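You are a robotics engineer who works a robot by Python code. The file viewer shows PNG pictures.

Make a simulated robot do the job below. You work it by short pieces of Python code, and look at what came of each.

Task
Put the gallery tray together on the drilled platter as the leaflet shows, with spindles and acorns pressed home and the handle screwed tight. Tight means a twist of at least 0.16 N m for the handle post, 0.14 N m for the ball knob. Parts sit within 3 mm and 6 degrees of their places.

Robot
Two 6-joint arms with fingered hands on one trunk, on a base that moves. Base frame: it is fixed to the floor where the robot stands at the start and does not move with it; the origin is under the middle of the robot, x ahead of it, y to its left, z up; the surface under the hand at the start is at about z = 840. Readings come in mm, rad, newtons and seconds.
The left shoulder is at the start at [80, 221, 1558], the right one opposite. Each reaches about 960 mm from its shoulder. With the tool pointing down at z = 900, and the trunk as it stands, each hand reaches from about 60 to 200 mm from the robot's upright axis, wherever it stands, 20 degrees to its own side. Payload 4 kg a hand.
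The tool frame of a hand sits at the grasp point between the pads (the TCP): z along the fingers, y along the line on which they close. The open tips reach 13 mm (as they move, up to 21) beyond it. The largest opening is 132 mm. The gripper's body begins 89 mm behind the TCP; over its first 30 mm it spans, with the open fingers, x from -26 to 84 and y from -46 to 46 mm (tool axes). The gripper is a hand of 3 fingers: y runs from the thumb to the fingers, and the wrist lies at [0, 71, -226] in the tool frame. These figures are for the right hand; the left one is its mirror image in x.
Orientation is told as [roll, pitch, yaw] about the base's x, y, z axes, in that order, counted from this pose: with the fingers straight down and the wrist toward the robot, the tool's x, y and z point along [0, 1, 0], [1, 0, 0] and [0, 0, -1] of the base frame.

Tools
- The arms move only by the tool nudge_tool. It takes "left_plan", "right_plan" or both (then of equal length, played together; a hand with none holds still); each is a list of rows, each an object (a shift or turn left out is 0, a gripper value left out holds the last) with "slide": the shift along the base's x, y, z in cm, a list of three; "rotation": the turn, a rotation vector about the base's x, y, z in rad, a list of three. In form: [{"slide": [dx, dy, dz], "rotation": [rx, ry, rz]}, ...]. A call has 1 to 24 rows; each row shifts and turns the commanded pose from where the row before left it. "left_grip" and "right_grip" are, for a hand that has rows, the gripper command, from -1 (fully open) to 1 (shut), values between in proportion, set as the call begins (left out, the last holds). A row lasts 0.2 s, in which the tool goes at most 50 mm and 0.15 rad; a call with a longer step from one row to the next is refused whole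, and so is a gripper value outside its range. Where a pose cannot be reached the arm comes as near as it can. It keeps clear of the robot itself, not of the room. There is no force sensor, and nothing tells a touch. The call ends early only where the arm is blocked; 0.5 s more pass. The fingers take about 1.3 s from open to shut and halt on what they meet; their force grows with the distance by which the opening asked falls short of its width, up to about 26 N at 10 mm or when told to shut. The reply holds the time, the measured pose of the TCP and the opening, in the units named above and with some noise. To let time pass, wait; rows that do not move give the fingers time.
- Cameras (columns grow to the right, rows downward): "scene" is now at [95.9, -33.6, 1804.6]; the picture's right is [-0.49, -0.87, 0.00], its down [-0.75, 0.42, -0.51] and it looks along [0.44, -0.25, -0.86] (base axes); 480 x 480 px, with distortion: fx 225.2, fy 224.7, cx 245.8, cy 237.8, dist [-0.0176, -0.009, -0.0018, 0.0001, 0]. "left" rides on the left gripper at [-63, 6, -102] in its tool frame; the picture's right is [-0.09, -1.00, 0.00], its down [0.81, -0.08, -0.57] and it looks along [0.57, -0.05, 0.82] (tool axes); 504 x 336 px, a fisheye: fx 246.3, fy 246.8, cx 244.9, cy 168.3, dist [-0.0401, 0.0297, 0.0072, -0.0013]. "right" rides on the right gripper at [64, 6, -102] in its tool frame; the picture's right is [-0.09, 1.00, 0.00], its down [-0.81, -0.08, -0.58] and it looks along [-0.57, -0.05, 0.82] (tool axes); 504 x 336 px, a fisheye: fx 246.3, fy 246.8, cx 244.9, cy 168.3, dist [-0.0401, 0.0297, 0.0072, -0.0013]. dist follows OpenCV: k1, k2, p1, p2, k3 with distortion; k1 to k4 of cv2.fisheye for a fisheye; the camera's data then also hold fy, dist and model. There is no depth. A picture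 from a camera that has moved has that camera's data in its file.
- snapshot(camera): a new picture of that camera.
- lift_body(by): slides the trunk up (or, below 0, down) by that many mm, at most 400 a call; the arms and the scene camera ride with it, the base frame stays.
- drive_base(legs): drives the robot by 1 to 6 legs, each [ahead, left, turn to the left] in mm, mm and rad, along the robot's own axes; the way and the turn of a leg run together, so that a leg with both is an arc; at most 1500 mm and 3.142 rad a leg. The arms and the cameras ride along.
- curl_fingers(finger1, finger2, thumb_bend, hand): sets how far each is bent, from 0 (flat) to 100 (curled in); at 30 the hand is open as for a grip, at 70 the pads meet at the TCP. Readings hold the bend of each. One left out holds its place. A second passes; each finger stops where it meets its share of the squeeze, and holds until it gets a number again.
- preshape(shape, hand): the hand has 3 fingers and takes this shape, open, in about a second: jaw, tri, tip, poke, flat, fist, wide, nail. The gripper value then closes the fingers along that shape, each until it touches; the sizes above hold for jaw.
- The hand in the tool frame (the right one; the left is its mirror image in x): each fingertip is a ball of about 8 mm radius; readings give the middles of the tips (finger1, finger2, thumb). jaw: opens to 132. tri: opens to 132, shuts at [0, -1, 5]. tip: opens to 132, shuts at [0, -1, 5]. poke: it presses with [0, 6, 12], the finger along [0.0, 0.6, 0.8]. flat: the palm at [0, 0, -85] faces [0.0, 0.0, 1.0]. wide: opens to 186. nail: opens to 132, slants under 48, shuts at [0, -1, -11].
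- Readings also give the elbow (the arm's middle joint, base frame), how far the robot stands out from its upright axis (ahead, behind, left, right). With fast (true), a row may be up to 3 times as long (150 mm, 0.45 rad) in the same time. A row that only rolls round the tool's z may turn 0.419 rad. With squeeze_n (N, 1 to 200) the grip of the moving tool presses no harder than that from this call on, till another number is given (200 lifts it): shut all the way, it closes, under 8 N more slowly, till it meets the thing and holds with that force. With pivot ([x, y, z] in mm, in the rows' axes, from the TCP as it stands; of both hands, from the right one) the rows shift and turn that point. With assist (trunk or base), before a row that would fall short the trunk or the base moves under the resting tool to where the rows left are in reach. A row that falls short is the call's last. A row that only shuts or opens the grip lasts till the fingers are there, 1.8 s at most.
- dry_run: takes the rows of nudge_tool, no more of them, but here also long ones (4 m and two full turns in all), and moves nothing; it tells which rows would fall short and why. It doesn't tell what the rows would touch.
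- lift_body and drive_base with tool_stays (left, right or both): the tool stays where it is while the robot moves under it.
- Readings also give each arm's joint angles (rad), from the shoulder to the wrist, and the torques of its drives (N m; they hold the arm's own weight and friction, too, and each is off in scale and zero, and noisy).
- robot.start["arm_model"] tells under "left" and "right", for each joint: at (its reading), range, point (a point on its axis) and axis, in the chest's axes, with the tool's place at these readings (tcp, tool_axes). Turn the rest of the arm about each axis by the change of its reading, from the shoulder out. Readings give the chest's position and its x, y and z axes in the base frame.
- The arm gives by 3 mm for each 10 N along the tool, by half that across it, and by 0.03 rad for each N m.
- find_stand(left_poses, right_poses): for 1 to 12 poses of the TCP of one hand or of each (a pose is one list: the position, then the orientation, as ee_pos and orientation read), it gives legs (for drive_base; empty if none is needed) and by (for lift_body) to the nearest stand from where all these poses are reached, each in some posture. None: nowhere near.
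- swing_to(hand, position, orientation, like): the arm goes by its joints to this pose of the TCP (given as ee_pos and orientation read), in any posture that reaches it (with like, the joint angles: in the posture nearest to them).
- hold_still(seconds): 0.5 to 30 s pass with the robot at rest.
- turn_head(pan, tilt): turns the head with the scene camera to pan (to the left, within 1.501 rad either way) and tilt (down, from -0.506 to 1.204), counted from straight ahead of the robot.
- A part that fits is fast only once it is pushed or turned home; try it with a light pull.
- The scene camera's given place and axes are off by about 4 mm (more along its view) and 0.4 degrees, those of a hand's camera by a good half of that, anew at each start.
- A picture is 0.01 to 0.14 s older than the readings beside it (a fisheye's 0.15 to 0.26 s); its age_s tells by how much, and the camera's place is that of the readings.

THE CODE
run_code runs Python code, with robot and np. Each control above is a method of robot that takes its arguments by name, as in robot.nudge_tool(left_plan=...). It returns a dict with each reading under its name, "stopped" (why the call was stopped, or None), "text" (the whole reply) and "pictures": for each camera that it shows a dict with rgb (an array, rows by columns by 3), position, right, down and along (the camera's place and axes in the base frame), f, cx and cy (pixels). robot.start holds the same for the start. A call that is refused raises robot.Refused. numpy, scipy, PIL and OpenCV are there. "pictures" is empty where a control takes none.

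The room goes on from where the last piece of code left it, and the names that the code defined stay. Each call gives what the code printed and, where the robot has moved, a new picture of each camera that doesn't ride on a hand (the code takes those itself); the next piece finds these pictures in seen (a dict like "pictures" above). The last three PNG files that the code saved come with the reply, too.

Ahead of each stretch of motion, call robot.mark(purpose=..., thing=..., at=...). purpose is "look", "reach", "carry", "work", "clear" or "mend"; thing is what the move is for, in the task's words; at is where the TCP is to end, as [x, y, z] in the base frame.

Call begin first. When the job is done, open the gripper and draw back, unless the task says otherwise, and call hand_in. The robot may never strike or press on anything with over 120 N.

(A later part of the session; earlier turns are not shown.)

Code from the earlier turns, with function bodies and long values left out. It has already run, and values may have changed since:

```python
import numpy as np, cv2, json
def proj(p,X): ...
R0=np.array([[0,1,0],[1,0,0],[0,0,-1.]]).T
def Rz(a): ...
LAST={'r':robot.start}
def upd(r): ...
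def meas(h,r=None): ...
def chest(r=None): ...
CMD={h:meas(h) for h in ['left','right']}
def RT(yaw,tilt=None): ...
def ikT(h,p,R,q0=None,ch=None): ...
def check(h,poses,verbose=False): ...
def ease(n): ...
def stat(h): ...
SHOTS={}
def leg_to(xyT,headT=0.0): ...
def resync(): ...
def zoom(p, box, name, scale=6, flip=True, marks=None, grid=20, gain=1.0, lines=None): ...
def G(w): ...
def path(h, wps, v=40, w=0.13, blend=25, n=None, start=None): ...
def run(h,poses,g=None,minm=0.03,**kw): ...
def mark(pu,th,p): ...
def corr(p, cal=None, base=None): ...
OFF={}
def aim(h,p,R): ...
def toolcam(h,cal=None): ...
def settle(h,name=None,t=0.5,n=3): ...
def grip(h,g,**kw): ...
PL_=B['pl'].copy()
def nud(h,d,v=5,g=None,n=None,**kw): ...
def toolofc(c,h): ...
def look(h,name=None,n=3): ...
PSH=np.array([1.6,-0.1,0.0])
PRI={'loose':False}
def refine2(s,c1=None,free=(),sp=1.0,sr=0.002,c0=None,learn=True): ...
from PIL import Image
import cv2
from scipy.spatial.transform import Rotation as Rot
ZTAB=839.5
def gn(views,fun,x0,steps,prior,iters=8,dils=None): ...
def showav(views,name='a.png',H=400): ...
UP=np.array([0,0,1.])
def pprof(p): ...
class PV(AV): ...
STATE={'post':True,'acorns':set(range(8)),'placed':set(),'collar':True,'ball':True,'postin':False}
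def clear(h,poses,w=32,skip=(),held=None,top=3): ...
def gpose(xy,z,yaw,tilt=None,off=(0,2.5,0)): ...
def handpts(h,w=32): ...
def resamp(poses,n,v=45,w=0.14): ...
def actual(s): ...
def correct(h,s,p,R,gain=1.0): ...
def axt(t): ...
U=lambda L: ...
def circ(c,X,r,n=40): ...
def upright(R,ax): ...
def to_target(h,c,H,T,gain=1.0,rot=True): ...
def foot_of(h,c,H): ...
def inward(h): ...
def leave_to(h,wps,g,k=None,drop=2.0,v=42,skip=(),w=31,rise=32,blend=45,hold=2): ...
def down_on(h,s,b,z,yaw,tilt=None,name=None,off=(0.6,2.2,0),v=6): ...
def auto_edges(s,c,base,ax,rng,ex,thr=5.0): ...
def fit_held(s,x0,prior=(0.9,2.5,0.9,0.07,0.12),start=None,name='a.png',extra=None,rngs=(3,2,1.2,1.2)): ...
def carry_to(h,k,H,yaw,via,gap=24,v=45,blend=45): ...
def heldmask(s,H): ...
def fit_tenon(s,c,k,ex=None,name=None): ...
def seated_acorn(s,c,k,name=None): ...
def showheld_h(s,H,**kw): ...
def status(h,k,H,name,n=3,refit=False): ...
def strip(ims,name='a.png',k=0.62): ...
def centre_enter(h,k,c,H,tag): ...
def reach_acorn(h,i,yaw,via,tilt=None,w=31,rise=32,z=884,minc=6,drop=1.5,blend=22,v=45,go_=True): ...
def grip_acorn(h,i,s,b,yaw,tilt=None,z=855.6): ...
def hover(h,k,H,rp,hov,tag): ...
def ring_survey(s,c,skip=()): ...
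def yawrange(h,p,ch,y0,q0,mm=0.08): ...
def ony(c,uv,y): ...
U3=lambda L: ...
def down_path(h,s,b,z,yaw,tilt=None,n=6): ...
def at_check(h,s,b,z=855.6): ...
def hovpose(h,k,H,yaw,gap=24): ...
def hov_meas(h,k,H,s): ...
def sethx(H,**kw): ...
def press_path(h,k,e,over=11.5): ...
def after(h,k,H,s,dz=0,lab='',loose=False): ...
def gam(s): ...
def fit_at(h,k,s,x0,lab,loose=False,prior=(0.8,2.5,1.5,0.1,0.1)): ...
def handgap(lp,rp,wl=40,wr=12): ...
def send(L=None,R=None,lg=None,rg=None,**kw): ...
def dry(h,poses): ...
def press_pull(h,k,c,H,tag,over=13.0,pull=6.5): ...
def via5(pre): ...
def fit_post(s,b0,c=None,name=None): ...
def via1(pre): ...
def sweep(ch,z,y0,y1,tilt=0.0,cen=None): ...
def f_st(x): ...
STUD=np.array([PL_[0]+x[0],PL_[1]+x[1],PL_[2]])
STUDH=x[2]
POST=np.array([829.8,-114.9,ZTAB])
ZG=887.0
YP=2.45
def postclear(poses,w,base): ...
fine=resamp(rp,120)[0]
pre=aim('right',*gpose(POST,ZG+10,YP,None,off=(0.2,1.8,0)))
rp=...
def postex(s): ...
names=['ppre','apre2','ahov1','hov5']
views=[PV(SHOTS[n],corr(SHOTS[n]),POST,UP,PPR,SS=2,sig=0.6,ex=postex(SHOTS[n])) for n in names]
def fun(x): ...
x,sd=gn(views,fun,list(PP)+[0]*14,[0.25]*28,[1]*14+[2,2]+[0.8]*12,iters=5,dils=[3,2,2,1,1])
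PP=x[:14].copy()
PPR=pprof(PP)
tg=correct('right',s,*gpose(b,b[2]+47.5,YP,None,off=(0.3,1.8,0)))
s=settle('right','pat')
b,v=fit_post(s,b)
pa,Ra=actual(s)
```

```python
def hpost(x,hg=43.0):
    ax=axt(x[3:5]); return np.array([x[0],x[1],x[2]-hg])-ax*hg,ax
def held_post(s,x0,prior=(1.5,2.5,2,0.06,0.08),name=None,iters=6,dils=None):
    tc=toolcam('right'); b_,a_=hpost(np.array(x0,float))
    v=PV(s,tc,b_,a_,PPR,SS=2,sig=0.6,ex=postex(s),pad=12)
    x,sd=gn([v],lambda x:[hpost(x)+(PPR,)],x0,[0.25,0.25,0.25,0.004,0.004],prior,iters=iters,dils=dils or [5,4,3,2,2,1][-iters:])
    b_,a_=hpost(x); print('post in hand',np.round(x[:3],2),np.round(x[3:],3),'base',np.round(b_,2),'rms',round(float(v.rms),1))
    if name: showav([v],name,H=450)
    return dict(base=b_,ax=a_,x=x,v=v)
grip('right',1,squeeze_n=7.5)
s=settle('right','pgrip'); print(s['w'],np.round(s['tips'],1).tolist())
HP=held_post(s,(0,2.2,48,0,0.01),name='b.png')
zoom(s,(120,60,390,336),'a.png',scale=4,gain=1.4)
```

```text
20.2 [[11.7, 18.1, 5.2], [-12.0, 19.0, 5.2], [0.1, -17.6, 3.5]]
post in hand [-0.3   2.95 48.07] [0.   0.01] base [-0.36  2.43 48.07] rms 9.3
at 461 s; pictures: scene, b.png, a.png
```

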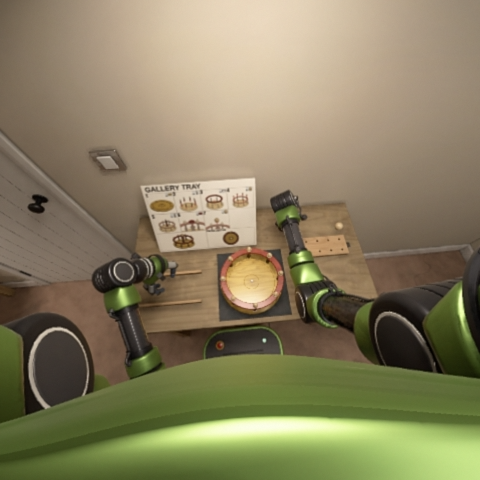

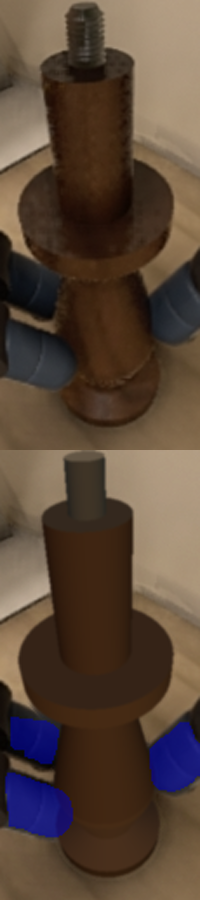

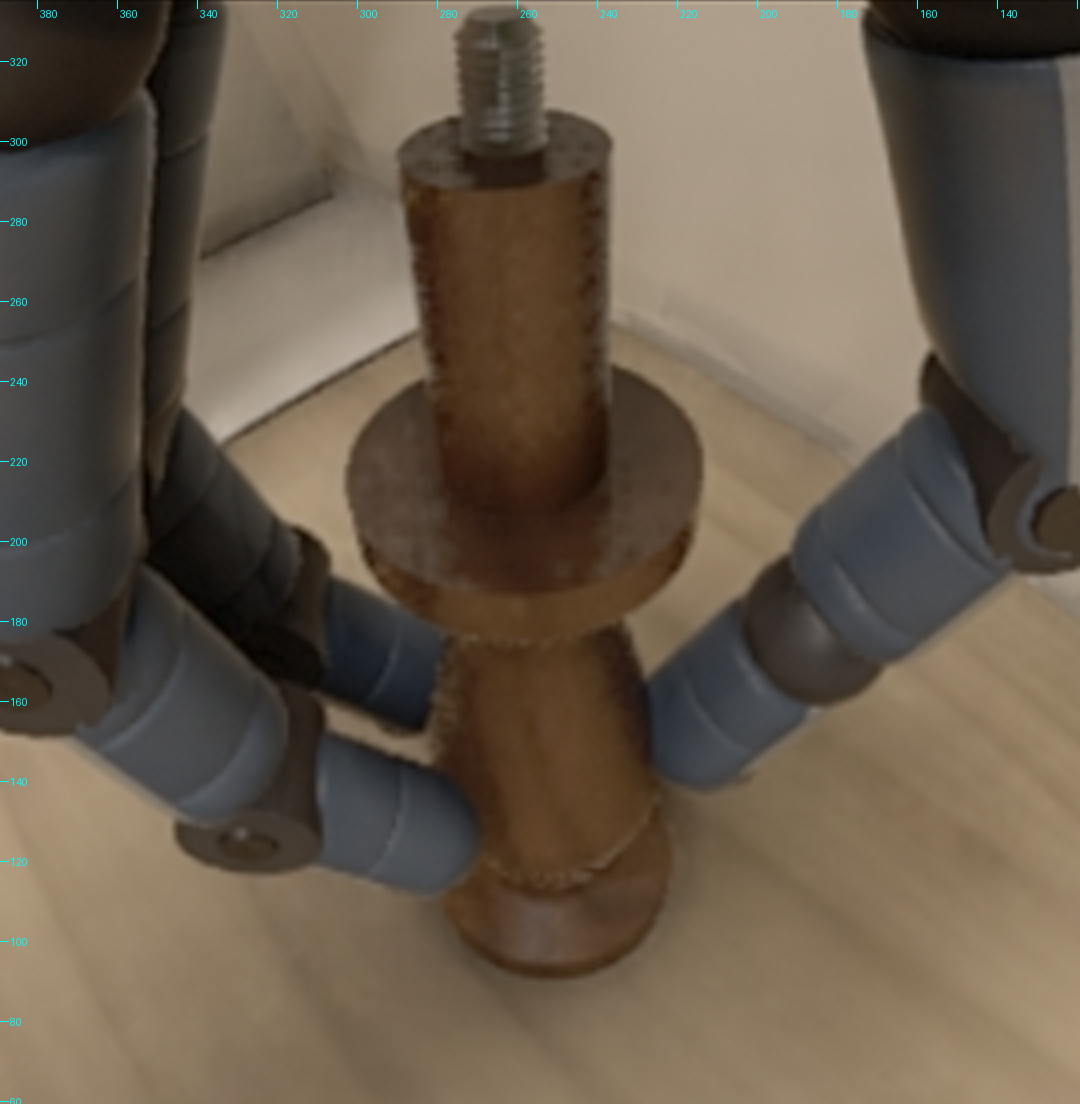

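```python
STATE['post']=False
mark('carry','handle post',[582,51,935])
nud('right',[-6,0,28],v=8)
s=settle('right','plift'); HP2=held_post(s,HP['x'])
if np.abs(HP2['x']-HP['x'])[:3].max()<1.2 and np.abs(HP2['x']-HP['x'])[3:].max()<0.04:
    tl=LAST['r']['trunk travel left (down, up)']; print(tl)
    r=robot.lift_body(by=float(tl[1])-3); upd(r); print(r['stopped'],r['chest position'])
    leg=leg_to((56,113)); print(leg)
    r=robot.drive_base(legs=[[float(leg[0]),float(leg[1]),0.0]]); upd(r); print(r['stopped'])
    r=robot.hold_still(seconds=0.5); upd(r); resync(); print(chest()[0],LAST['r']['trunk travel left (down, up)'])
    s=look('right','pback'); stat('right'); stat('left'); HP3=held_post(s,HP2['x']); print(OFF)
    zoom(s,(0,0,504,336),'a.png',scale=3)
```

```text
post in hand [-0.37  2.91 48.11] [0.   0.02] base [-0.37  2.18 48.1 ] rms 10.0
[-753.0, 87.0]
None [258.6, -33.4, 1585.2]
[-175.75992816561111, 4.4737528578662085, -0.015999999999999903]
None
[  62.93  114.54 1584.8 ] [-838.0, 2.0]
right t 466.8 pos [ 652.36 -112.28  999.5 ] err [0. 0. 0.] [0. 0. 0.] w 20.2 q [-0.07  0.19  0.    1.5  -0.51 -1.19 -2.3 ] chest 1584.8
left t 466.8 pos [ 396.07  352.72 1083.6 ] err [0. 0. 0.] [0. 0. 0.] w 40.6 q [ 0.29 -0.41  0.    2.34  0.6  -1.55  2.17] chest 1584.8
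post in hand [-0.22  2.86 48.  ] [0.   0.02] base [-0.36  2.08 47.99] rms 13.7
{'right': (array([-0.56,  0.22, -0.63]), array([0., 0., 0.])), 'left': (array([0. , 0. , 0.5]), array([0., 0., 0.]))}
at 467 s; pictures: scene, a.png
```

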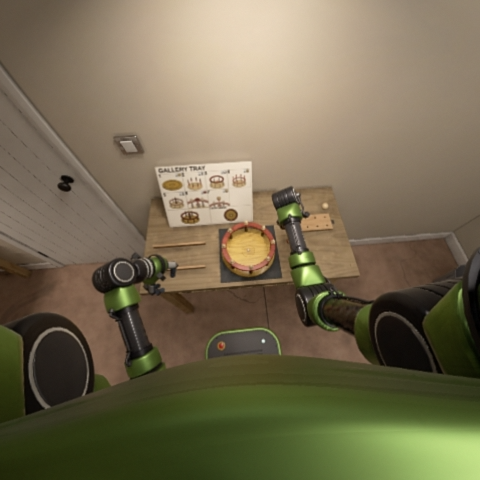

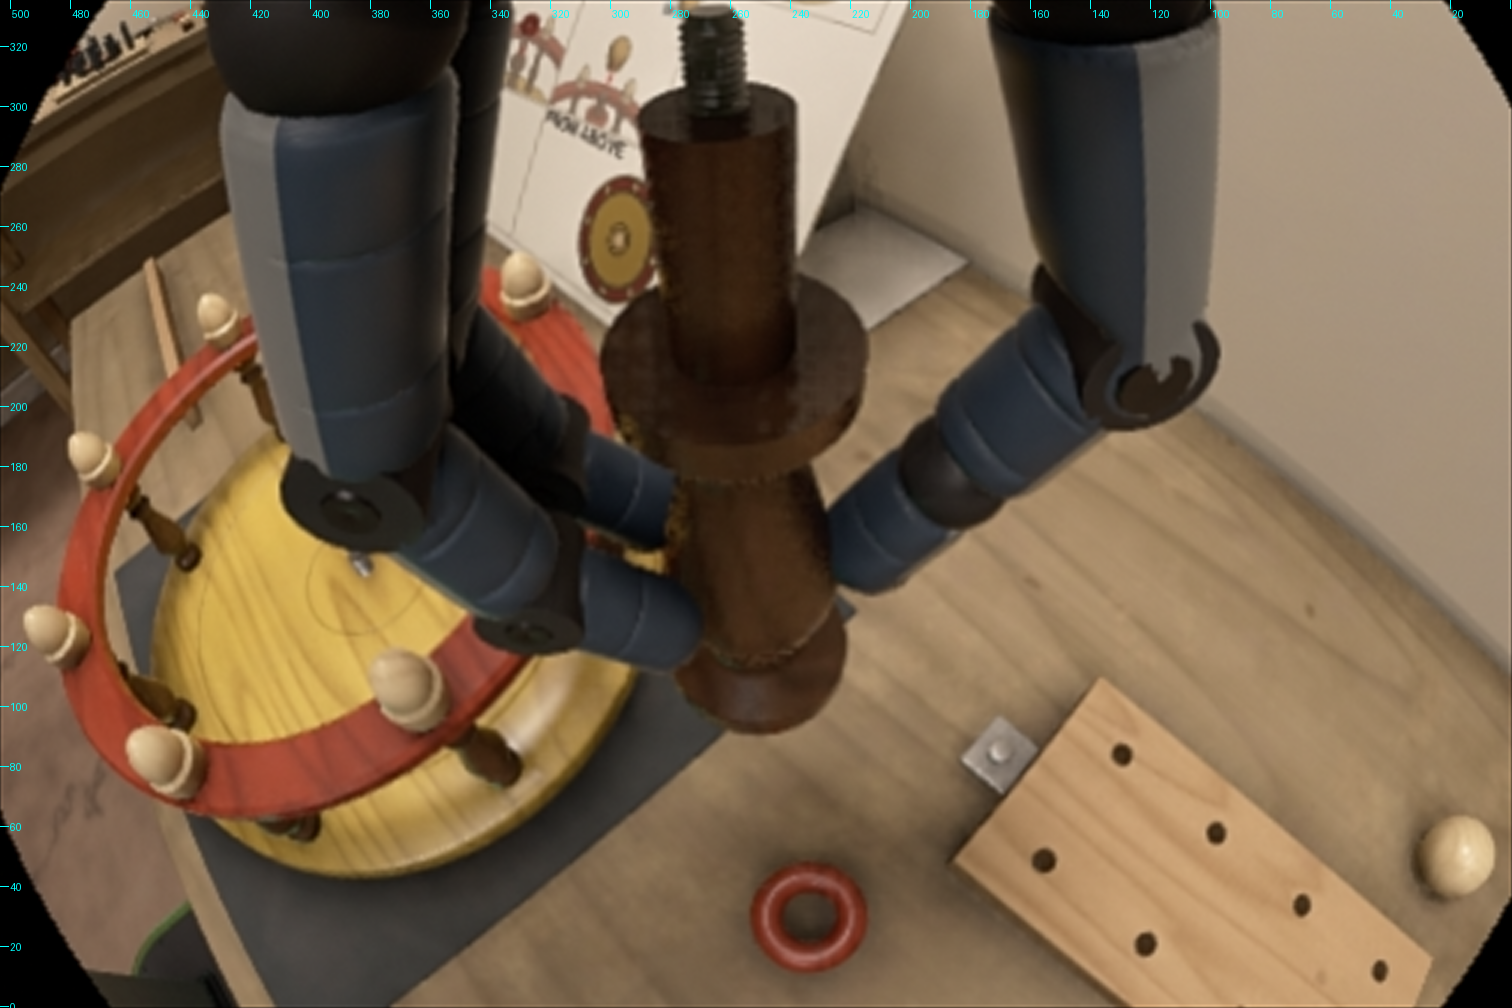

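```python
PRI['loose']=True; c=refine2(s,learn=False); PRI['loose']=False; print(c['info'][:3])
pw_,_=toolofc(c,'right'); pa,Ra=actual(s); shift_=pw_-pa; print('platter frame minus world',np.round(shift_,1),PSH)
STOP=STUD+[0,0,STUDH]
Rk=upright(RT(3.2),HP3['ax']); cw=STOP-np.r_[shift_[:2],0]
hov=aim('right',cw+[0,0,7]-Rk@HP3['base'],Rk)
p,R=CMD['right']
rp=path('right',[(np.array([640,-85,1018]),RT(2.55)),(np.r_[hov[0][:2]+[8,-22],1018],RT(3.0)),(hov[0]+[0,0,60],hov[1]),hov],v=30,blend=25)
heldp=[[0,2,46,18.6],[0,2,12,15]]
print(len(rp),clear('right',rp,w=22,held=[[x_,2+y_,45,4] for x_ in(-15,0,15) for y_ in (-15,0,15)],top=4),dry('right',rp),check('right',rp)[0])
```

```text
(array([-0.75, -1.49, -0.14]), array([-7. ,  5.1, -9.9]), 39842)
platter frame minus world [ 2.1 -2.5 -1. ] [ 2.92 -0.12  0.  ]
12 [('platter', 17.9, 11), ('t7', 19.5, 3), ('t6', 20.4, 3), ('t0', 32.0, 11)] True 0.255
at 467 s; pictures: scene
```

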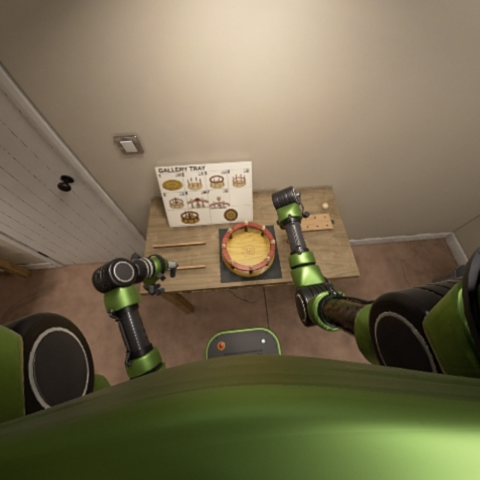

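```python
for a_,b_ in (('agrip7','alift7'),('pgrip','plift'),('agrip2','ahov2')): print(a_,np.round(SHOTS[a_]['tq'][:3],1),b_,np.round(SHOTS[b_]['tq'][:3],1))
def track(s0,s1,uv,half=14):
    g=lambda s:(s['rgbf'].astype(np.float32)/255).mean(2)
    a=g(s0); b=g(s1); u,v=int(round(uv[0])),int(round(uv[1]))
    T=a[max(v-half,0):v+half,max(u-half,0):u+half]; u0,v0=max(u-half,0),max(v-half,0)
    r=cv2.matchTemplate(cv2.resize(b[max(v0-14,0):v0+T.shape[0]+14,max(u0-14,0):u0+T.shape[1]+14],None,fx=5,fy=5,interpolation=cv2.INTER_CUBIC),cv2.resize(T,None,fx=5,fy=5,interpolation=cv2.INTER_CUBIC),cv2.TM_CCOEFF_NORMED)
    iy,ix=np.unravel_index(r.argmax(),r.shape); return np.array([ix/5+max(u0-14,0)-u0,iy/5+max(v0-14,0)-v0]),float(r.max())
def table_vs_tray(n0,n1):
    s0,s1=SHOTS[n0],SHOTS[n1]; c0=refine2(s0,learn=False)
    PRI['loose']=True; a0=refine2(s0,learn=False); a1=refine2(s1,learn=False); PRI['loose']=False
    print(n0,n1,'loose rot',np.round(a0['info'][1],1),np.round(a1['info'][1],1))
    print('   hand rise vs tray',np.round(toolofc(a1,s1['cam'])[0]-toolofc(a0,s0['cam'])[0],1),'vs world',np.round(actual(s1)[0]-actual(s0)[0],1),'commanded',np.round(s1['cmd'][0]-s0['cmd'][0],1))
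for t_ in ('1','5','4','2','3'):
    table_vs_tray('ain'+t_,'apull'+t_)
table_vs_tray('ain0','apull0')
ims=[]
for n_ in ('ain1','apb1','apull1'):
    im=np.clip(SHOTS[n_]['rgbf'][20:260,200:380]*1.3,0,255).astype(np.uint8)[::-1,::-1]; ims.append(cv2.resize(im,None,fx=3.4,fy=3.4,interpolation=cv2.INTER_CUBIC))
Image.fromarray(np.hstack(ims)).save('a.png')
```

```text
agrip7 [-0.5 11.2  6.9] alift7 [-0.3 10.5  6.9]
pgrip [-1.1 13.1  7. ] plift [-0.9 13.4  6.9]
agrip2 [-0.7 19.2  6.3] ahov2 [-0.5  6.7  5.9]
ain1 apull1 loose rot [-3.4 -1.3 -5.7] [-0.9  6.9 -8.5]
   hand rise vs tray [-0.3 -0.1  0.6] vs world [0.4 0.9 3.1] commanded [-0.  -0.5  4.1]
ain5 apull5 loose rot [2.2 0.4 5.2] [-1.1  6.2 -7.1]
   hand rise vs tray [ 1.5 -2.5  0.2] vs world [-0.5 -0.4  0.6] commanded [ 0.5 -0.5  3.2]
ain4 apull4 loose rot [-3.2  1.8  5.9] [-3.8 -1.   2.6]
   hand rise vs tray [ 0.6 -1.5  1.8] vs world [ 0.1 -2.2  3.3] commanded [-0.1 -1.1  3.3]
ain2 apull2 loose rot [-1.6 -0.9  6.7] [-4.2 -0.4  5.8]
   hand rise vs tray [ 1.9 -1.   1. ] vs world [ 1.3 -0.9  2.2] commanded [ 1.2 -1.4  2.2]
ain3 apull3 loose rot [-4.6  0.   7.5] [-3.1  1.9  4.9]
   hand rise vs tray [ 0.9  0.8 -0.6] vs world [1.  1.6 0.1] commanded [ 1.1 -0.   2.6]
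ain0 apull0 loose rot [1.5 0.3 6.5] [ 1.7 -0.5  3.9]
   hand rise vs tray [-0.5 -1.3  1.9] vs world [-0.  -0.1  2.4] commanded [-1.  -0.1  3.3]
at 467 s; pictures: a.png
```

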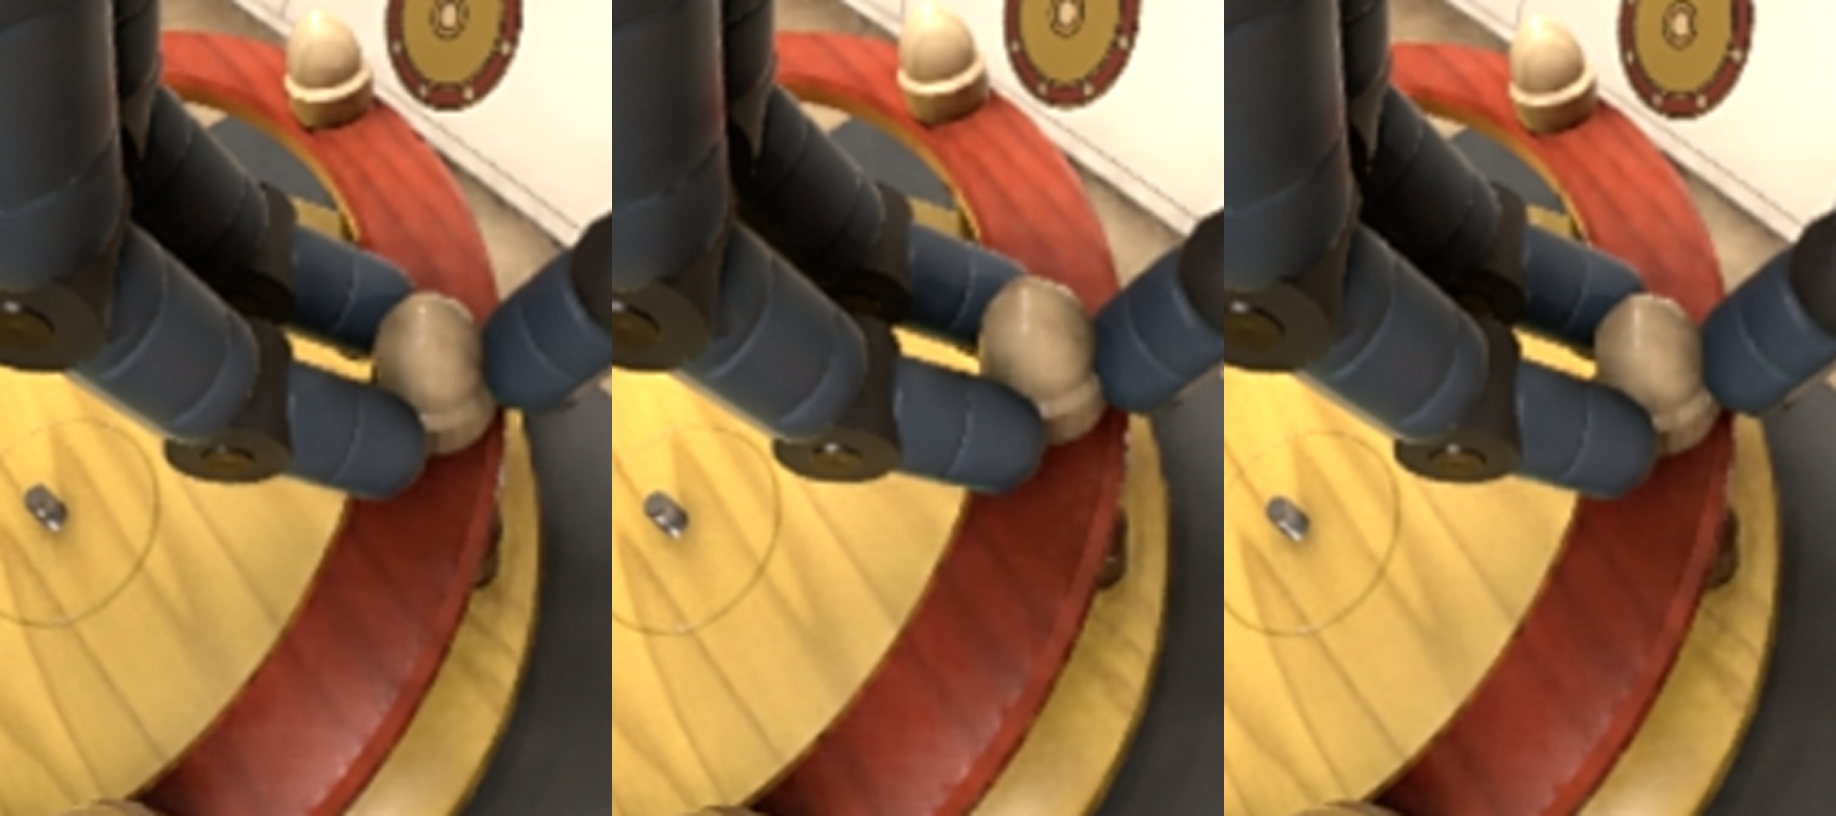

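```python
import inspect
print(len(rp), hov)
print(CMD['right'])
print(check('right',rp)[0])
```

```text
12 (array([586.28,  53.21, 927.12]), array([[ 0.06, -1.  , -0.02],
       [-1.  , -0.06, -0.  ],
       [ 0.  ,  0.02, -1.  ]]))
(array([ 652.36, -112.28,  999.5 ]), array([[-0.63, -0.77,  0.  ],
       [-0.77,  0.63, -0.  ],
       [ 0.  , -0.  , -1.  ]]))
0.255
at 467 s; pictures: none, as the robot has not moved
```

```python
mark('carry','handle post',hov[0])
r=run('right',rp)
s=settle('right','phov',0.6,3)
print(meas('right')[0], s['w'], s['tips'].round(1))
from PIL import Image
Image.fromarray(s['rgb'].astype(np.uint8)).resize((1008,672),Image.LANCZOS).save('phov.png')
```

```text
[585.19  52.61 927.2 ] 20.5 [[ 11.7  18.1   5.2]
 [-11.9  17.9   5.1]
 [  0.  -18.8   4. ]]
at 470 s; pictures: scene, phov.png
```

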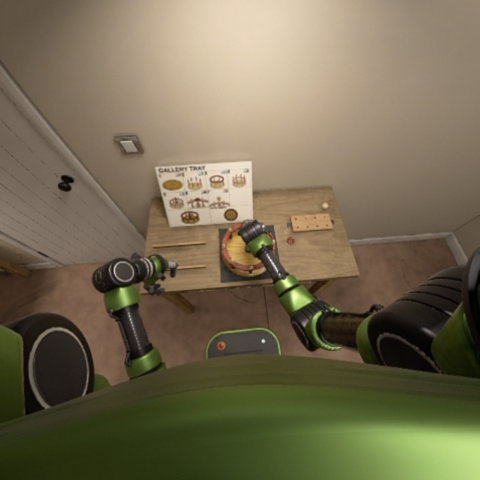

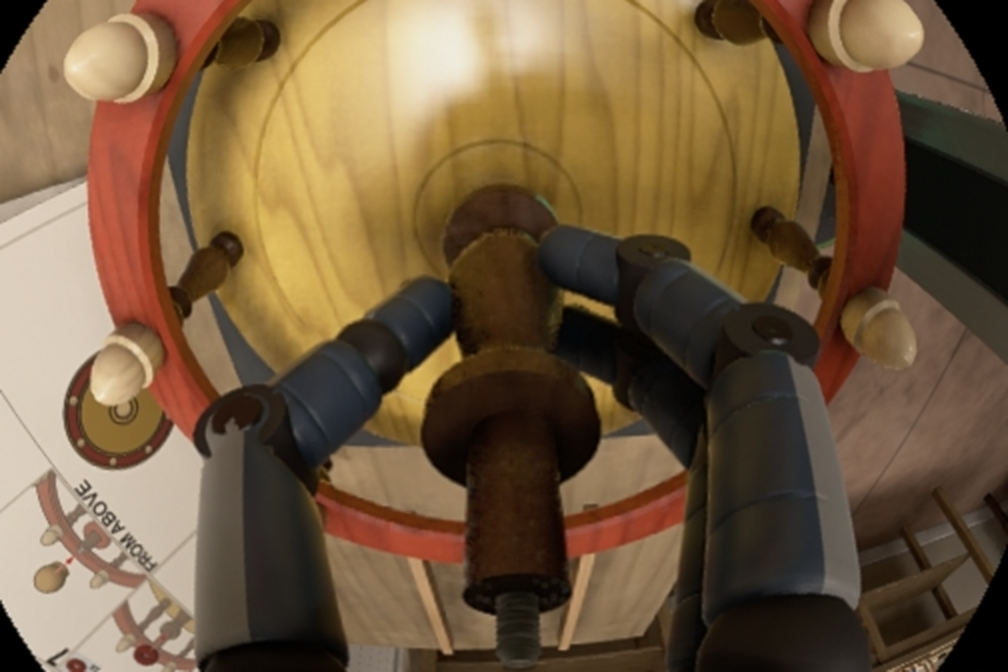

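```python
PRI['loose']=True
c=refine2(s,learn=False)
print(c['info'])
H4=held_post(s,HP3['x'],name='hp4.png')
f,ax=foot_of('right',c,H4)
print('foot',f,'ax',ax,'stud',STUD,STOP)
pa,Ra=toolofc(c,'right'); print(pa, actual(s)[0], CMD['right'][0])
th=np.linspace(0,2*np.pi,90)
def circ3(cn,r): return np.c_[cn[0]+r*np.cos(th),cn[1]+r*np.sin(th),np.full(90,cn[2])]
L=[proj(c,circ3(PL_,r_)) for r_ in (30,90)]+[proj(c,circ3(np.r_[STUD[:2],STUD[2]+11.7],4))]
zoom(s,(60,0,444,260),'z.png',scale=3,lines=L)
```

```text
(array([-0.93, -2.94,  0.59]), array([ -3. ,  -0.2, -13.1]), 44851, 0.84, array([0.5 , 0.6 , 0.21]))
post in hand [-0.25  2.08 47.88] [0.02 0.01] base [-1.01  1.77 47.87] rms 9.7
foot [583.97  49.41 878.24] ax [ 0.01 -0.01  1.  ] stud [584.82  50.93 859.85] [584.82  50.93 871.54]
[586.62  48.97 926.08] [584.49  52.47 926.44] [586.28  53.21 927.12]
at 470 s; pictures: hp4.png, z.png
```

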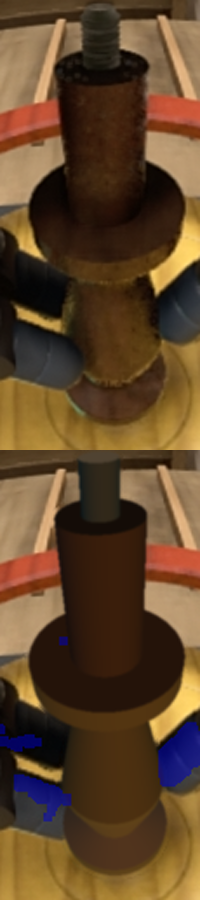

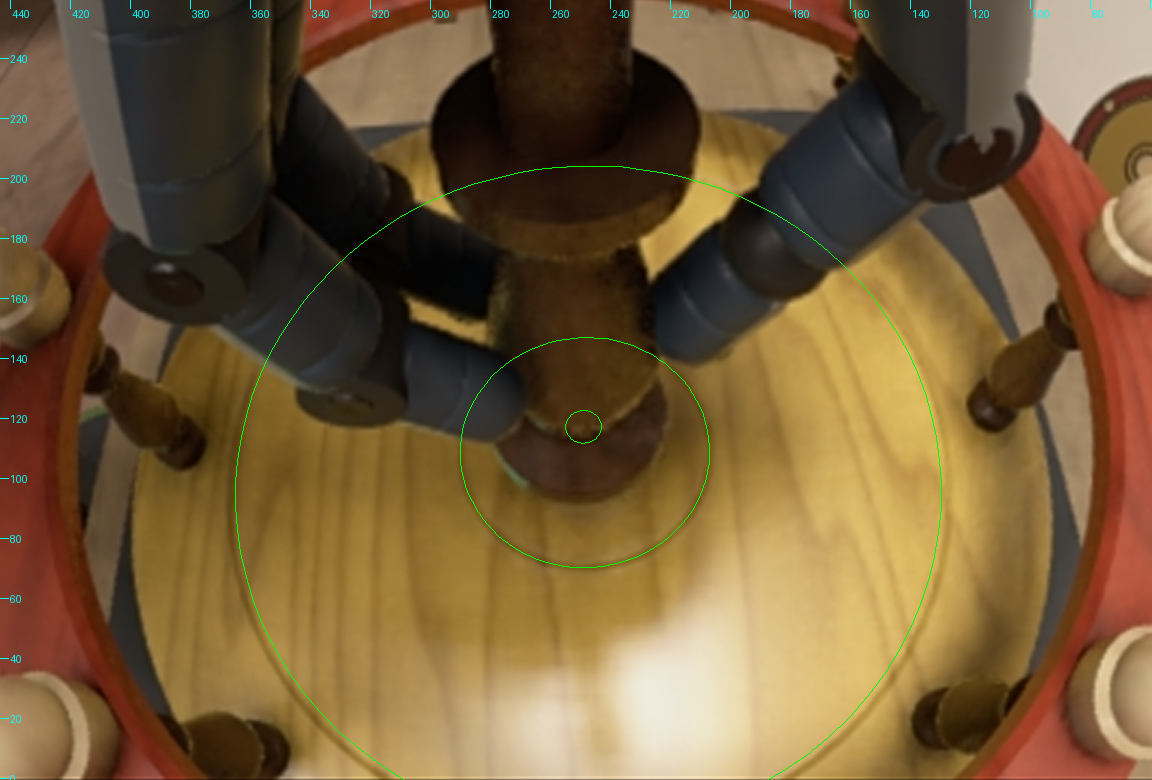

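```python
Hm=dict(base=(H4['base']*0.65+HP3['base']*0.35),ax=(H4['ax']*0.65+HP3['ax']*0.35)); Hm['ax']/=np.linalg.norm(Hm['ax'])
print(foot_of('right',c,Hm))
tg=to_target('right',c,Hm,STOP+np.array([0,0,1.5]),gain=0.85)
print(tg[0]-CMD['right'][0], Rot.from_matrix(tg[1]@CMD['right'][1].T).as_rotvec())
run('right',path('right',[tg],n=3))
s=settle('right','plow',0.5,3)
c=refine2(s,learn=False); print(c['info'])
H5=held_post(s,H4['x'],name='hp4.png')
print(foot_of('right',c,H5),foot_of('right',c,Hm),STOP, s['tq'])
```

```text
(array([583.87,  49.18, 878.2 ]), array([ 0.01, -0.  ,  1.  ]))
[ 0.48  1.63 -5.15] [-0.   -0.01 -0.  ]
(array([-0.55, -2.62, -1.48]), array([ -3.3,  -0.3, -12.2]), 44403, 0.83, array([0.45, 0.56, 0.19]))
post in hand [-0.27  2.11 47.88] [0.02 0.01] base [-1.07  1.84 47.87] rms 9.7
(array([585.17,  52.25, 873.15]), array([ 0.  , -0.01,  1.  ])) (array([585.15,  51.96, 873.11]), array([-0., -0.,  1.])) [584.82  50.93 871.54] [-1.06 10.43  7.68 -0.35  0.54 -0.01]
at 472 s; pictures: scene, hp4.png
```

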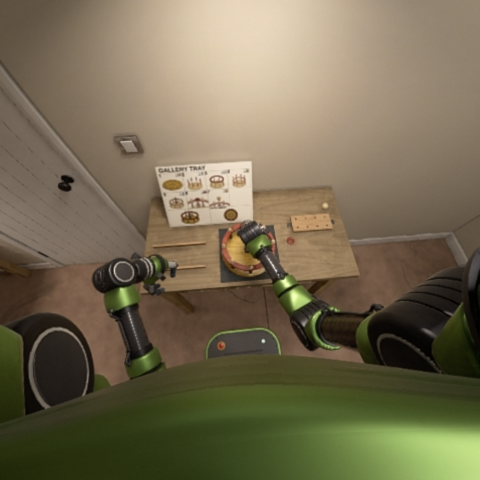

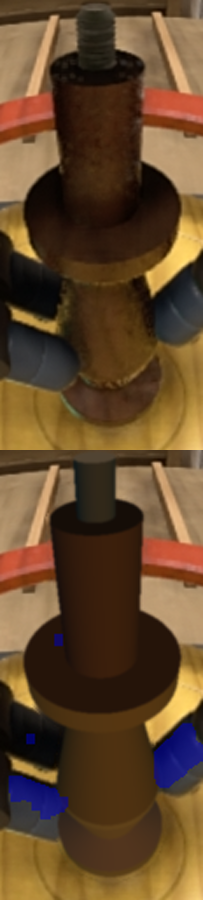

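```python
Hm=dict(base=(H4['base']*0.35+H5['base']*0.35+HP3['base']*0.3),ax=(H4['ax']*0.35+H5['ax']*0.35+HP3['ax']*0.3)); Hm['ax']/=np.linalg.norm(Hm['ax'])
tg=to_target('right',c,Hm,STOP+np.array([0,0,-3.5]),gain=0.7,rot=False)
print(tg[0]-CMD['right'][0])
mark('carry','handle post',tg[0])
d=tg[0]-CMD['right'][0]; p0,R_=CMD['right']
rows=[(p0+np.array([d[0]*0.7,d[1]*0.7,d[2]*0.15]),R_),(p0+np.array([d[0],d[1],d[2]*0.4]),R_),(p0+np.array([d[0],d[1],d[2]*0.75]),R_),(p0+d,R_)]
run('right',rows)
def pmeas(name,H0):
    s=settle('right',name,0.5,3)
    c=refine2(s,learn=False); print(c['info'])
    H=held_post(s,H0['x'],name='hp4.png')
    f,ax=foot_of('right',c,H); print('foot',f-STUD,'ax',ax.round(3),'tq',s['tq'],'cmd z',CMD['right'][0][2].round(2),'meas',actual(s)[0].round(2),'w',s['w'])
    return s,c,H
s,c,H6=pmeas('pon',H5)
```

```text
[-0.22 -0.76 -5.08]
(array([-1.  , -2.41, -0.68]), array([ -4. ,   0.2, -12.9]), 44500, 0.82, array([0.44, 0.51, 0.18]))
post in hand [-0.19  2.18 47.94] [0.01 0.  ] base [-0.47  2.02 47.94] rms 10.0
foot [0.08 0.14 8.05] ax [0.01 0.01 1.  ] tq [-0.73 11.53  7.31 -0.29  0.56  0.  ] cmd z 916.89 meas [584.91  54.14 916.02] w 20.7
at 473 s; pictures: scene, hp4.png
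```

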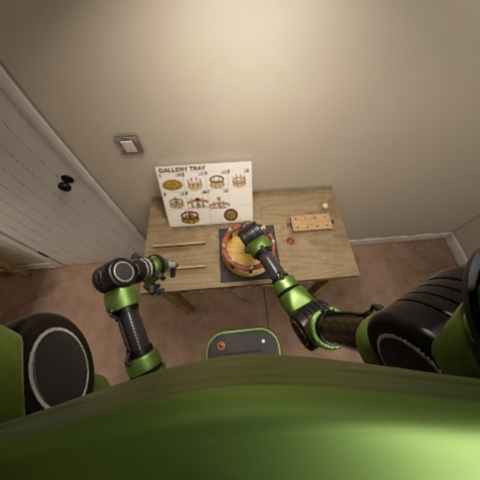

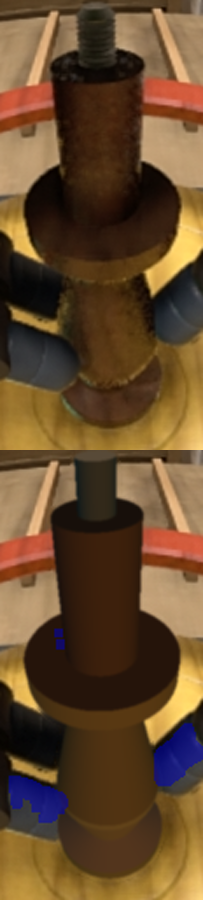

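```python
nud('right',[0,0,-4.0],n=3)
s,c,H7=pmeas('pon2',H6)
```

```text
(array([-1.03, -1.29, -1.58]), array([ -2.3,  -1.7, -11.8]), 43933, 0.81, array([0.46, 0.53, 0.19]))
post in hand [ 0.17  2.23 47.9 ] [0.01 0.01] base [-0.2   1.64 47.89] rms 10.4
foot [ 0.2  -0.43  5.73] ax [-0.  0.  1.] tq [-1.42 11.15  7.    0.32  0.71  0.28] cmd z 912.89 meas [585.08  53.92 914.64] w 20.7
at 475 s; pictures: scene, hp4.png
```

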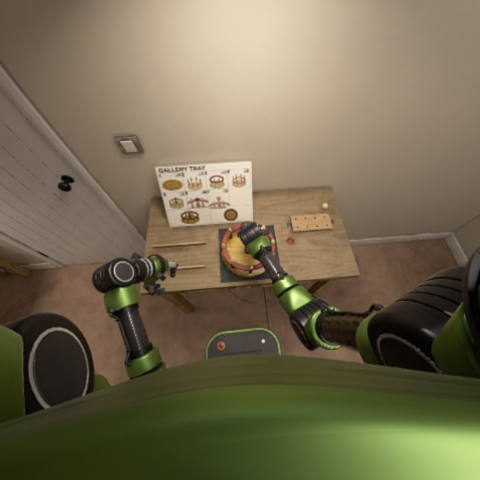

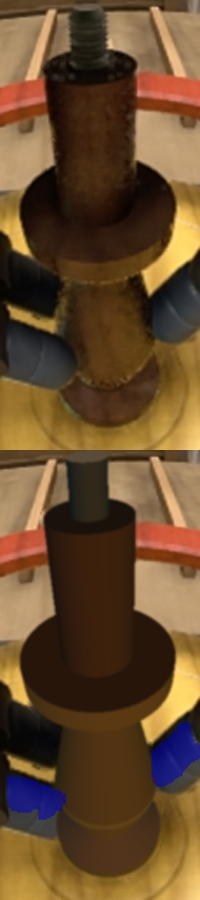

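```python
def yawof(R):
    M=R@R0.T; return np.arctan2(M[1,0],M[0,0])
def turn_rows(h,dyaw,dz,ax=(0,2.1,0),step=0.14,start=None,dxy=(0,0),n=None):
    p0,R_=start or CMD[h]; c0=p0+R_@np.array(ax,float)
    if n is None:
        n=2
        while np.max(np.diff(np.r_[0,ease(n)]))*abs(dyaw)>step: n+=1
    out=[]
    for t in ease(n):
        R=Rz(dyaw*t)@R_; out.append((c0+np.array([dxy[0]*t,dxy[1]*t,dz*t])-R@np.array(ax,float),R))
    return out
print(CMD['right'][1], yawof(CMD['right'][1]))
rows=turn_rows('right',-5.8,-1.2); print(len(rows),check('right',rows))
print(clear('right',rows,20))
```

```text
[[ 0.06 -1.   -0.01]
 [-1.   -0.06 -0.01]
 [ 0.01  0.01 -1.  ]] -3.0856021541540435
44 (np.float64(0.078), np.float64(0.0001), array([-0.3 ,  0.09,  0.  ,  1.36,  0.19, -0.78,  2.82]))
[('t1', 29.7, 40), ('t2', 30.8, 34), ('t0', 31.2, 1)]
at 475 s; pictures: none, as the robot has not moved
```

```python
qq=np.array(LAST['r']['right_joint angles'])
for i,(p,R) in enumerate(rows):
    qq,e,mg=ikT('right',p,R,qq)
    if i%3==0 or i==43: print(i,round(yawof(R),2),qq.round(2),round(mg,2))
print([ (j['range']) for j in robot.start['arm_model']['right']['joints']] if 'joints' in robot.start['arm_model']['right'] else robot.start['arm_model']['right'].keys())
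print(chest if not callable(chest) else chest())
```

```text
0 -3.11 [-0.38  0.1   0.    1.36 -0.32 -0.83 -2.63] 0.37
3 2.81 [-0.43  0.13  0.    1.31 -0.56 -0.99 -2.17] 0.83
6 2.39 [-0.46  0.2   0.    1.22 -0.69 -1.24 -1.75] 0.76
9 1.97 [-0.47  0.29  0.    1.1  -0.69 -1.49 -1.4 ] 0.52
12 1.56 [-0.45  0.38  0.    0.96 -0.6  -1.69 -1.06] 0.32
15 1.14 [-0.41  0.47  0.    0.82 -0.43 -1.83 -0.7 ] 0.17
18 0.72 [-0.37  0.53  0.    0.72 -0.21 -1.91 -0.34] 0.1
21 0.3 [-0.32  0.55  0.    0.69  0.03 -1.93  0.03] 0.08
24 -0.12 [-0.27  0.51  0.    0.75  0.27 -1.9   0.41] 0.11
27 -0.54 [-0.22  0.44  0.    0.86  0.48 -1.81  0.77] 0.2
30 -0.96 [-0.19  0.35  0.    1.    0.63 -1.64  1.12] 0.36
33 -1.38 [-0.18  0.26  0.    1.13  0.7  -1.43  1.46] 0.58
36 -1.8 [-0.2   0.18  0.    1.25  0.67 -1.18  1.83] 0.83
39 -2.22 [-0.24  0.12  0.    1.33  0.51 -0.93  2.28] 0.73
42 -2.57 [-0.29  0.09  0.    1.36  0.22 -0.79  2.78] 0.22
43 -2.6 [-0.3   0.09  0.    1.36  0.19 -0.78  2.82] 0.18
dict_keys(['at', 'range', 'point', 'axis', 'slides', 'tcp', 'tool_axes'])
(array([  61.05,  114.87, 1585.4 ]), array([[ 1.  , -0.02,  0.  ],
       [ 0.02,  1.  ,  0.  ],
       [-0.  , -0.  ,  1.  ]]))
at 475 s; pictures: none, as the robot has not moved
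```

```python
rows=turn_rows('right',-2.9,-0.7); print(len(rows),dry('right',rows))
mark('work','handle post',rows[-1][0])
r=run('right',rows)
s,c,H8=pmeas('pt1',H7)
Image.fromarray(s['rgb'].astype(np.uint8)).resize((1008,672),Image.LANCZOS).save('p.png')
```

```text
24 True
(array([-0.42, -1.37, -0.66]), array([ -0.1,  -0.6, -12.8]), 41448, 0.75, array([0.58, 0.64, 0.23]))
post in hand [ 0.34  2.92 48.25] [-0.    0.01] base [ 0.35  2.49 48.24] rms 10.3
foot [-0.09  0.96  5.05] ax [ 0. -0.  1.] tq [ 0.11 15.92  5.23 -0.27 -0.6  -0.06] cmd z 912.19 meas [580.91  52.78 913.93] w 19.4
at 480 s; pictures: scene, hp4.png, p.png
```

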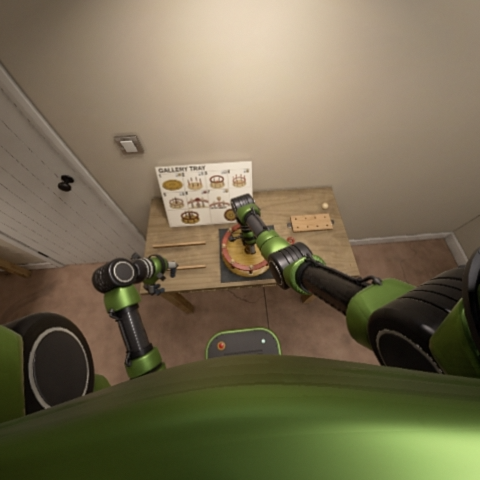

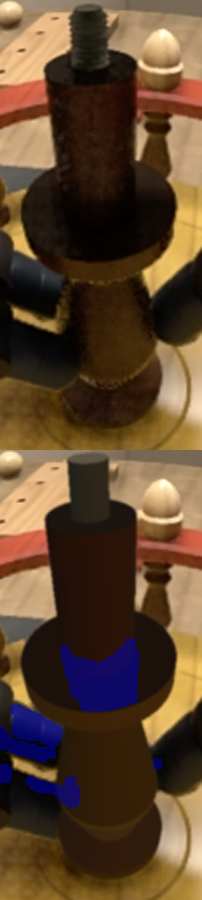

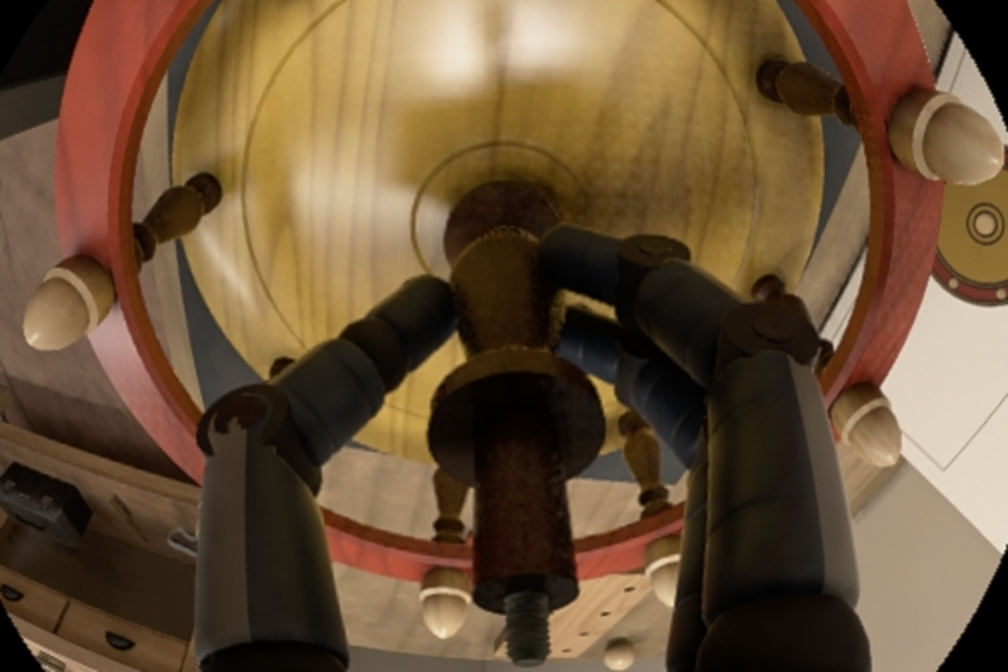

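```python
rows=turn_rows('right',-2.9,-0.6,ax=(0.1,2.4,0)); print(len(rows),dry('right',rows))
mark('work','handle post',rows[-1][0])
r=run('right',rows)
s,c,H9=pmeas('pt2',H8)
Image.fromarray(s['rgb'].astype(np.uint8)).resize((1008,672),Image.LANCZOS).save('p.png')
```

```text
24 True
(array([-1.31, -2.14, -0.9 ]), array([  0.5,   0.8, -12.5]), 42224, 0.82, array([0.42, 0.47, 0.2 ]))
post in hand [ 0.95  3.21 48.52] [0.   0.01] base [ 0.85  2.9  48.52] rms 8.8
foot [ 0.51 -0.34  4.69] ax [-0. -0.  1.] tq [-1.85  9.69  7.08  0.77  0.34  0.38] cmd z 911.59 meas [585.85  55.17 914.1 ] w 19.4
at 486 s; pictures: scene, hp4.png, p.png
```

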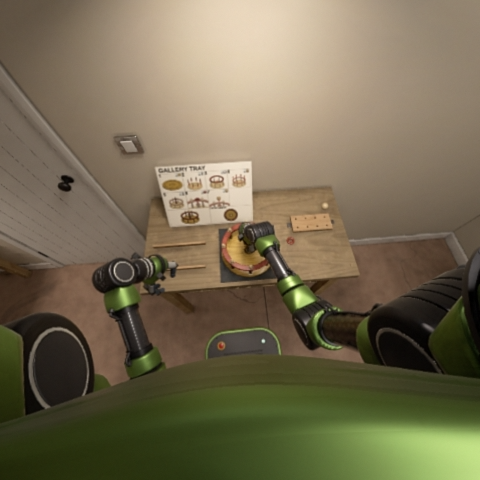

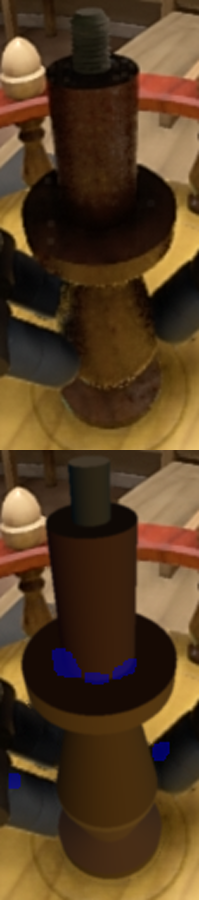

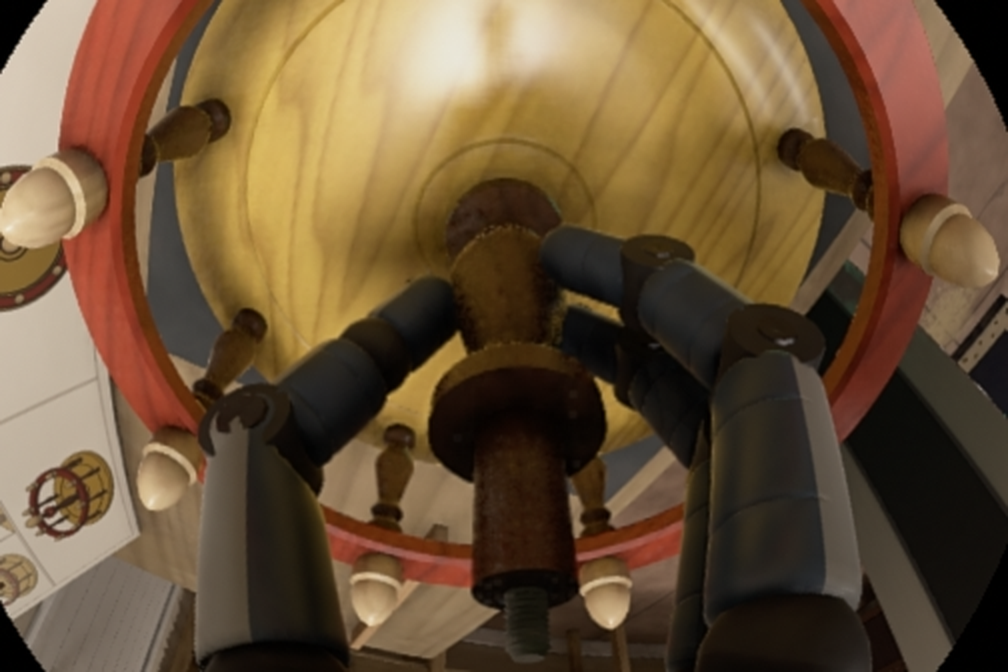

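```python
pe=CMD['right']
b1=turn_rows('right',2.9,0,ax=(0.1,2.4,0),start=pe)[-1]; b0=turn_rows('right',2.9,0,ax=(0,2.1,0),start=b1)[-1]
print(b0[0],yawof(b0[1]),pe[0])
PST=(b0[0].copy(),b0[1].copy())
def back_rows(h,dyaw,end,rise=0.0,big=0.30):
    # open-handed roll back by dyaw (>0 = anticlockwise from above), ending at pose end
    p0,R_=CMD[h]; out=[]; sg=np.sign(dyaw); dyaw=abs(dyaw)
    head=[0.0,0.05,0.13]; tail=[0.13,0.08,0.03]
    mid=dyaw-sum(head)-sum(tail); n=int(np.ceil(mid/big)); 
    wts=np.ones(n); 
    if n>4: wts[0]=wts[-1]=0.75
    steps=head+list(mid*wts/wts.sum())+tail; a=0
    Rm=R_@Rot.from_rotvec([0,0,-sg*dyaw]).as_matrix(); dR=Rot.from_matrix(end[1]@Rm.T).as_rotvec()
    p1=p0+np.array([0,0,rise])
    for i,st in enumerate(steps):
        a+=st; R=R_@Rot.from_rotvec([0,0,-sg*a]).as_matrix()
        if i<3: p=p0+(p1-p0)*[0.6,1,1][i]
        elif i<len(steps)-3: p=p1
        else:
            t=[0.4,0.8,1.0][i-(len(steps)-3)]; p=p1+(end[0]-p1)*t; R=Rot.from_rotvec(dR*t).as_matrix()@R
        out.append((p,R))
    return out,dR
end=(np.r_[PST[0][:2],914.2],PST[1])
rows,dR=back_rows('right',5.8,end,rise=2.6,big=0.31); print(len(rows),dR,check('right',rows)[:2],dry('right',rows))
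print(G(52))
```

```text
[586.55  54.08 911.59] -3.0856021541540435 [586.71  55.46 911.59]
24 [ 0.  0. -0.] (np.float64(0.086), np.float64(0.0001)) True
0.21212121212121215
at 486 s; pictures: scene
```

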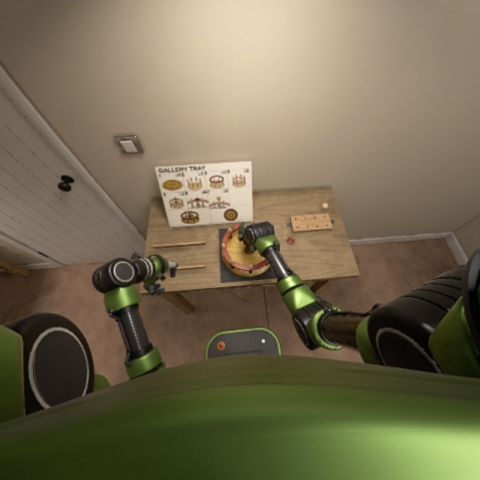

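```python
mark('reach','handle post',rows[-1][0])
try:
    r=run('right',rows,g=G(54),squeeze_n=200)
except robot.Refused as e:
    print('refused',e)
s,c,H10=pmeas('pb1',H9)
Image.fromarray(s['rgb'].astype(np.uint8)).resize((1008,672),Image.LANCZOS).save('p.png')
```

```text
(array([-0.73, -2.71, -0.59]), array([  2.2,   1.3, -11.5]), 46741, 0.8, array([0.48, 0.45, 0.2 ]))
post in hand [ 1.6   2.21 50.7 ] [-0.01  0.01] base [ 2.03  1.93 50.69] rms 11.3
foot [ 0.   -2.62  5.36] ax [-0.    0.02  1.  ] tq [-0.22 10.74  7.12 -0.43  0.58 -0.09] cmd z 914.2 meas [584.06  53.79 916.41] w 54.0
at 492 s; pictures: scene, hp4.png, p.png
```

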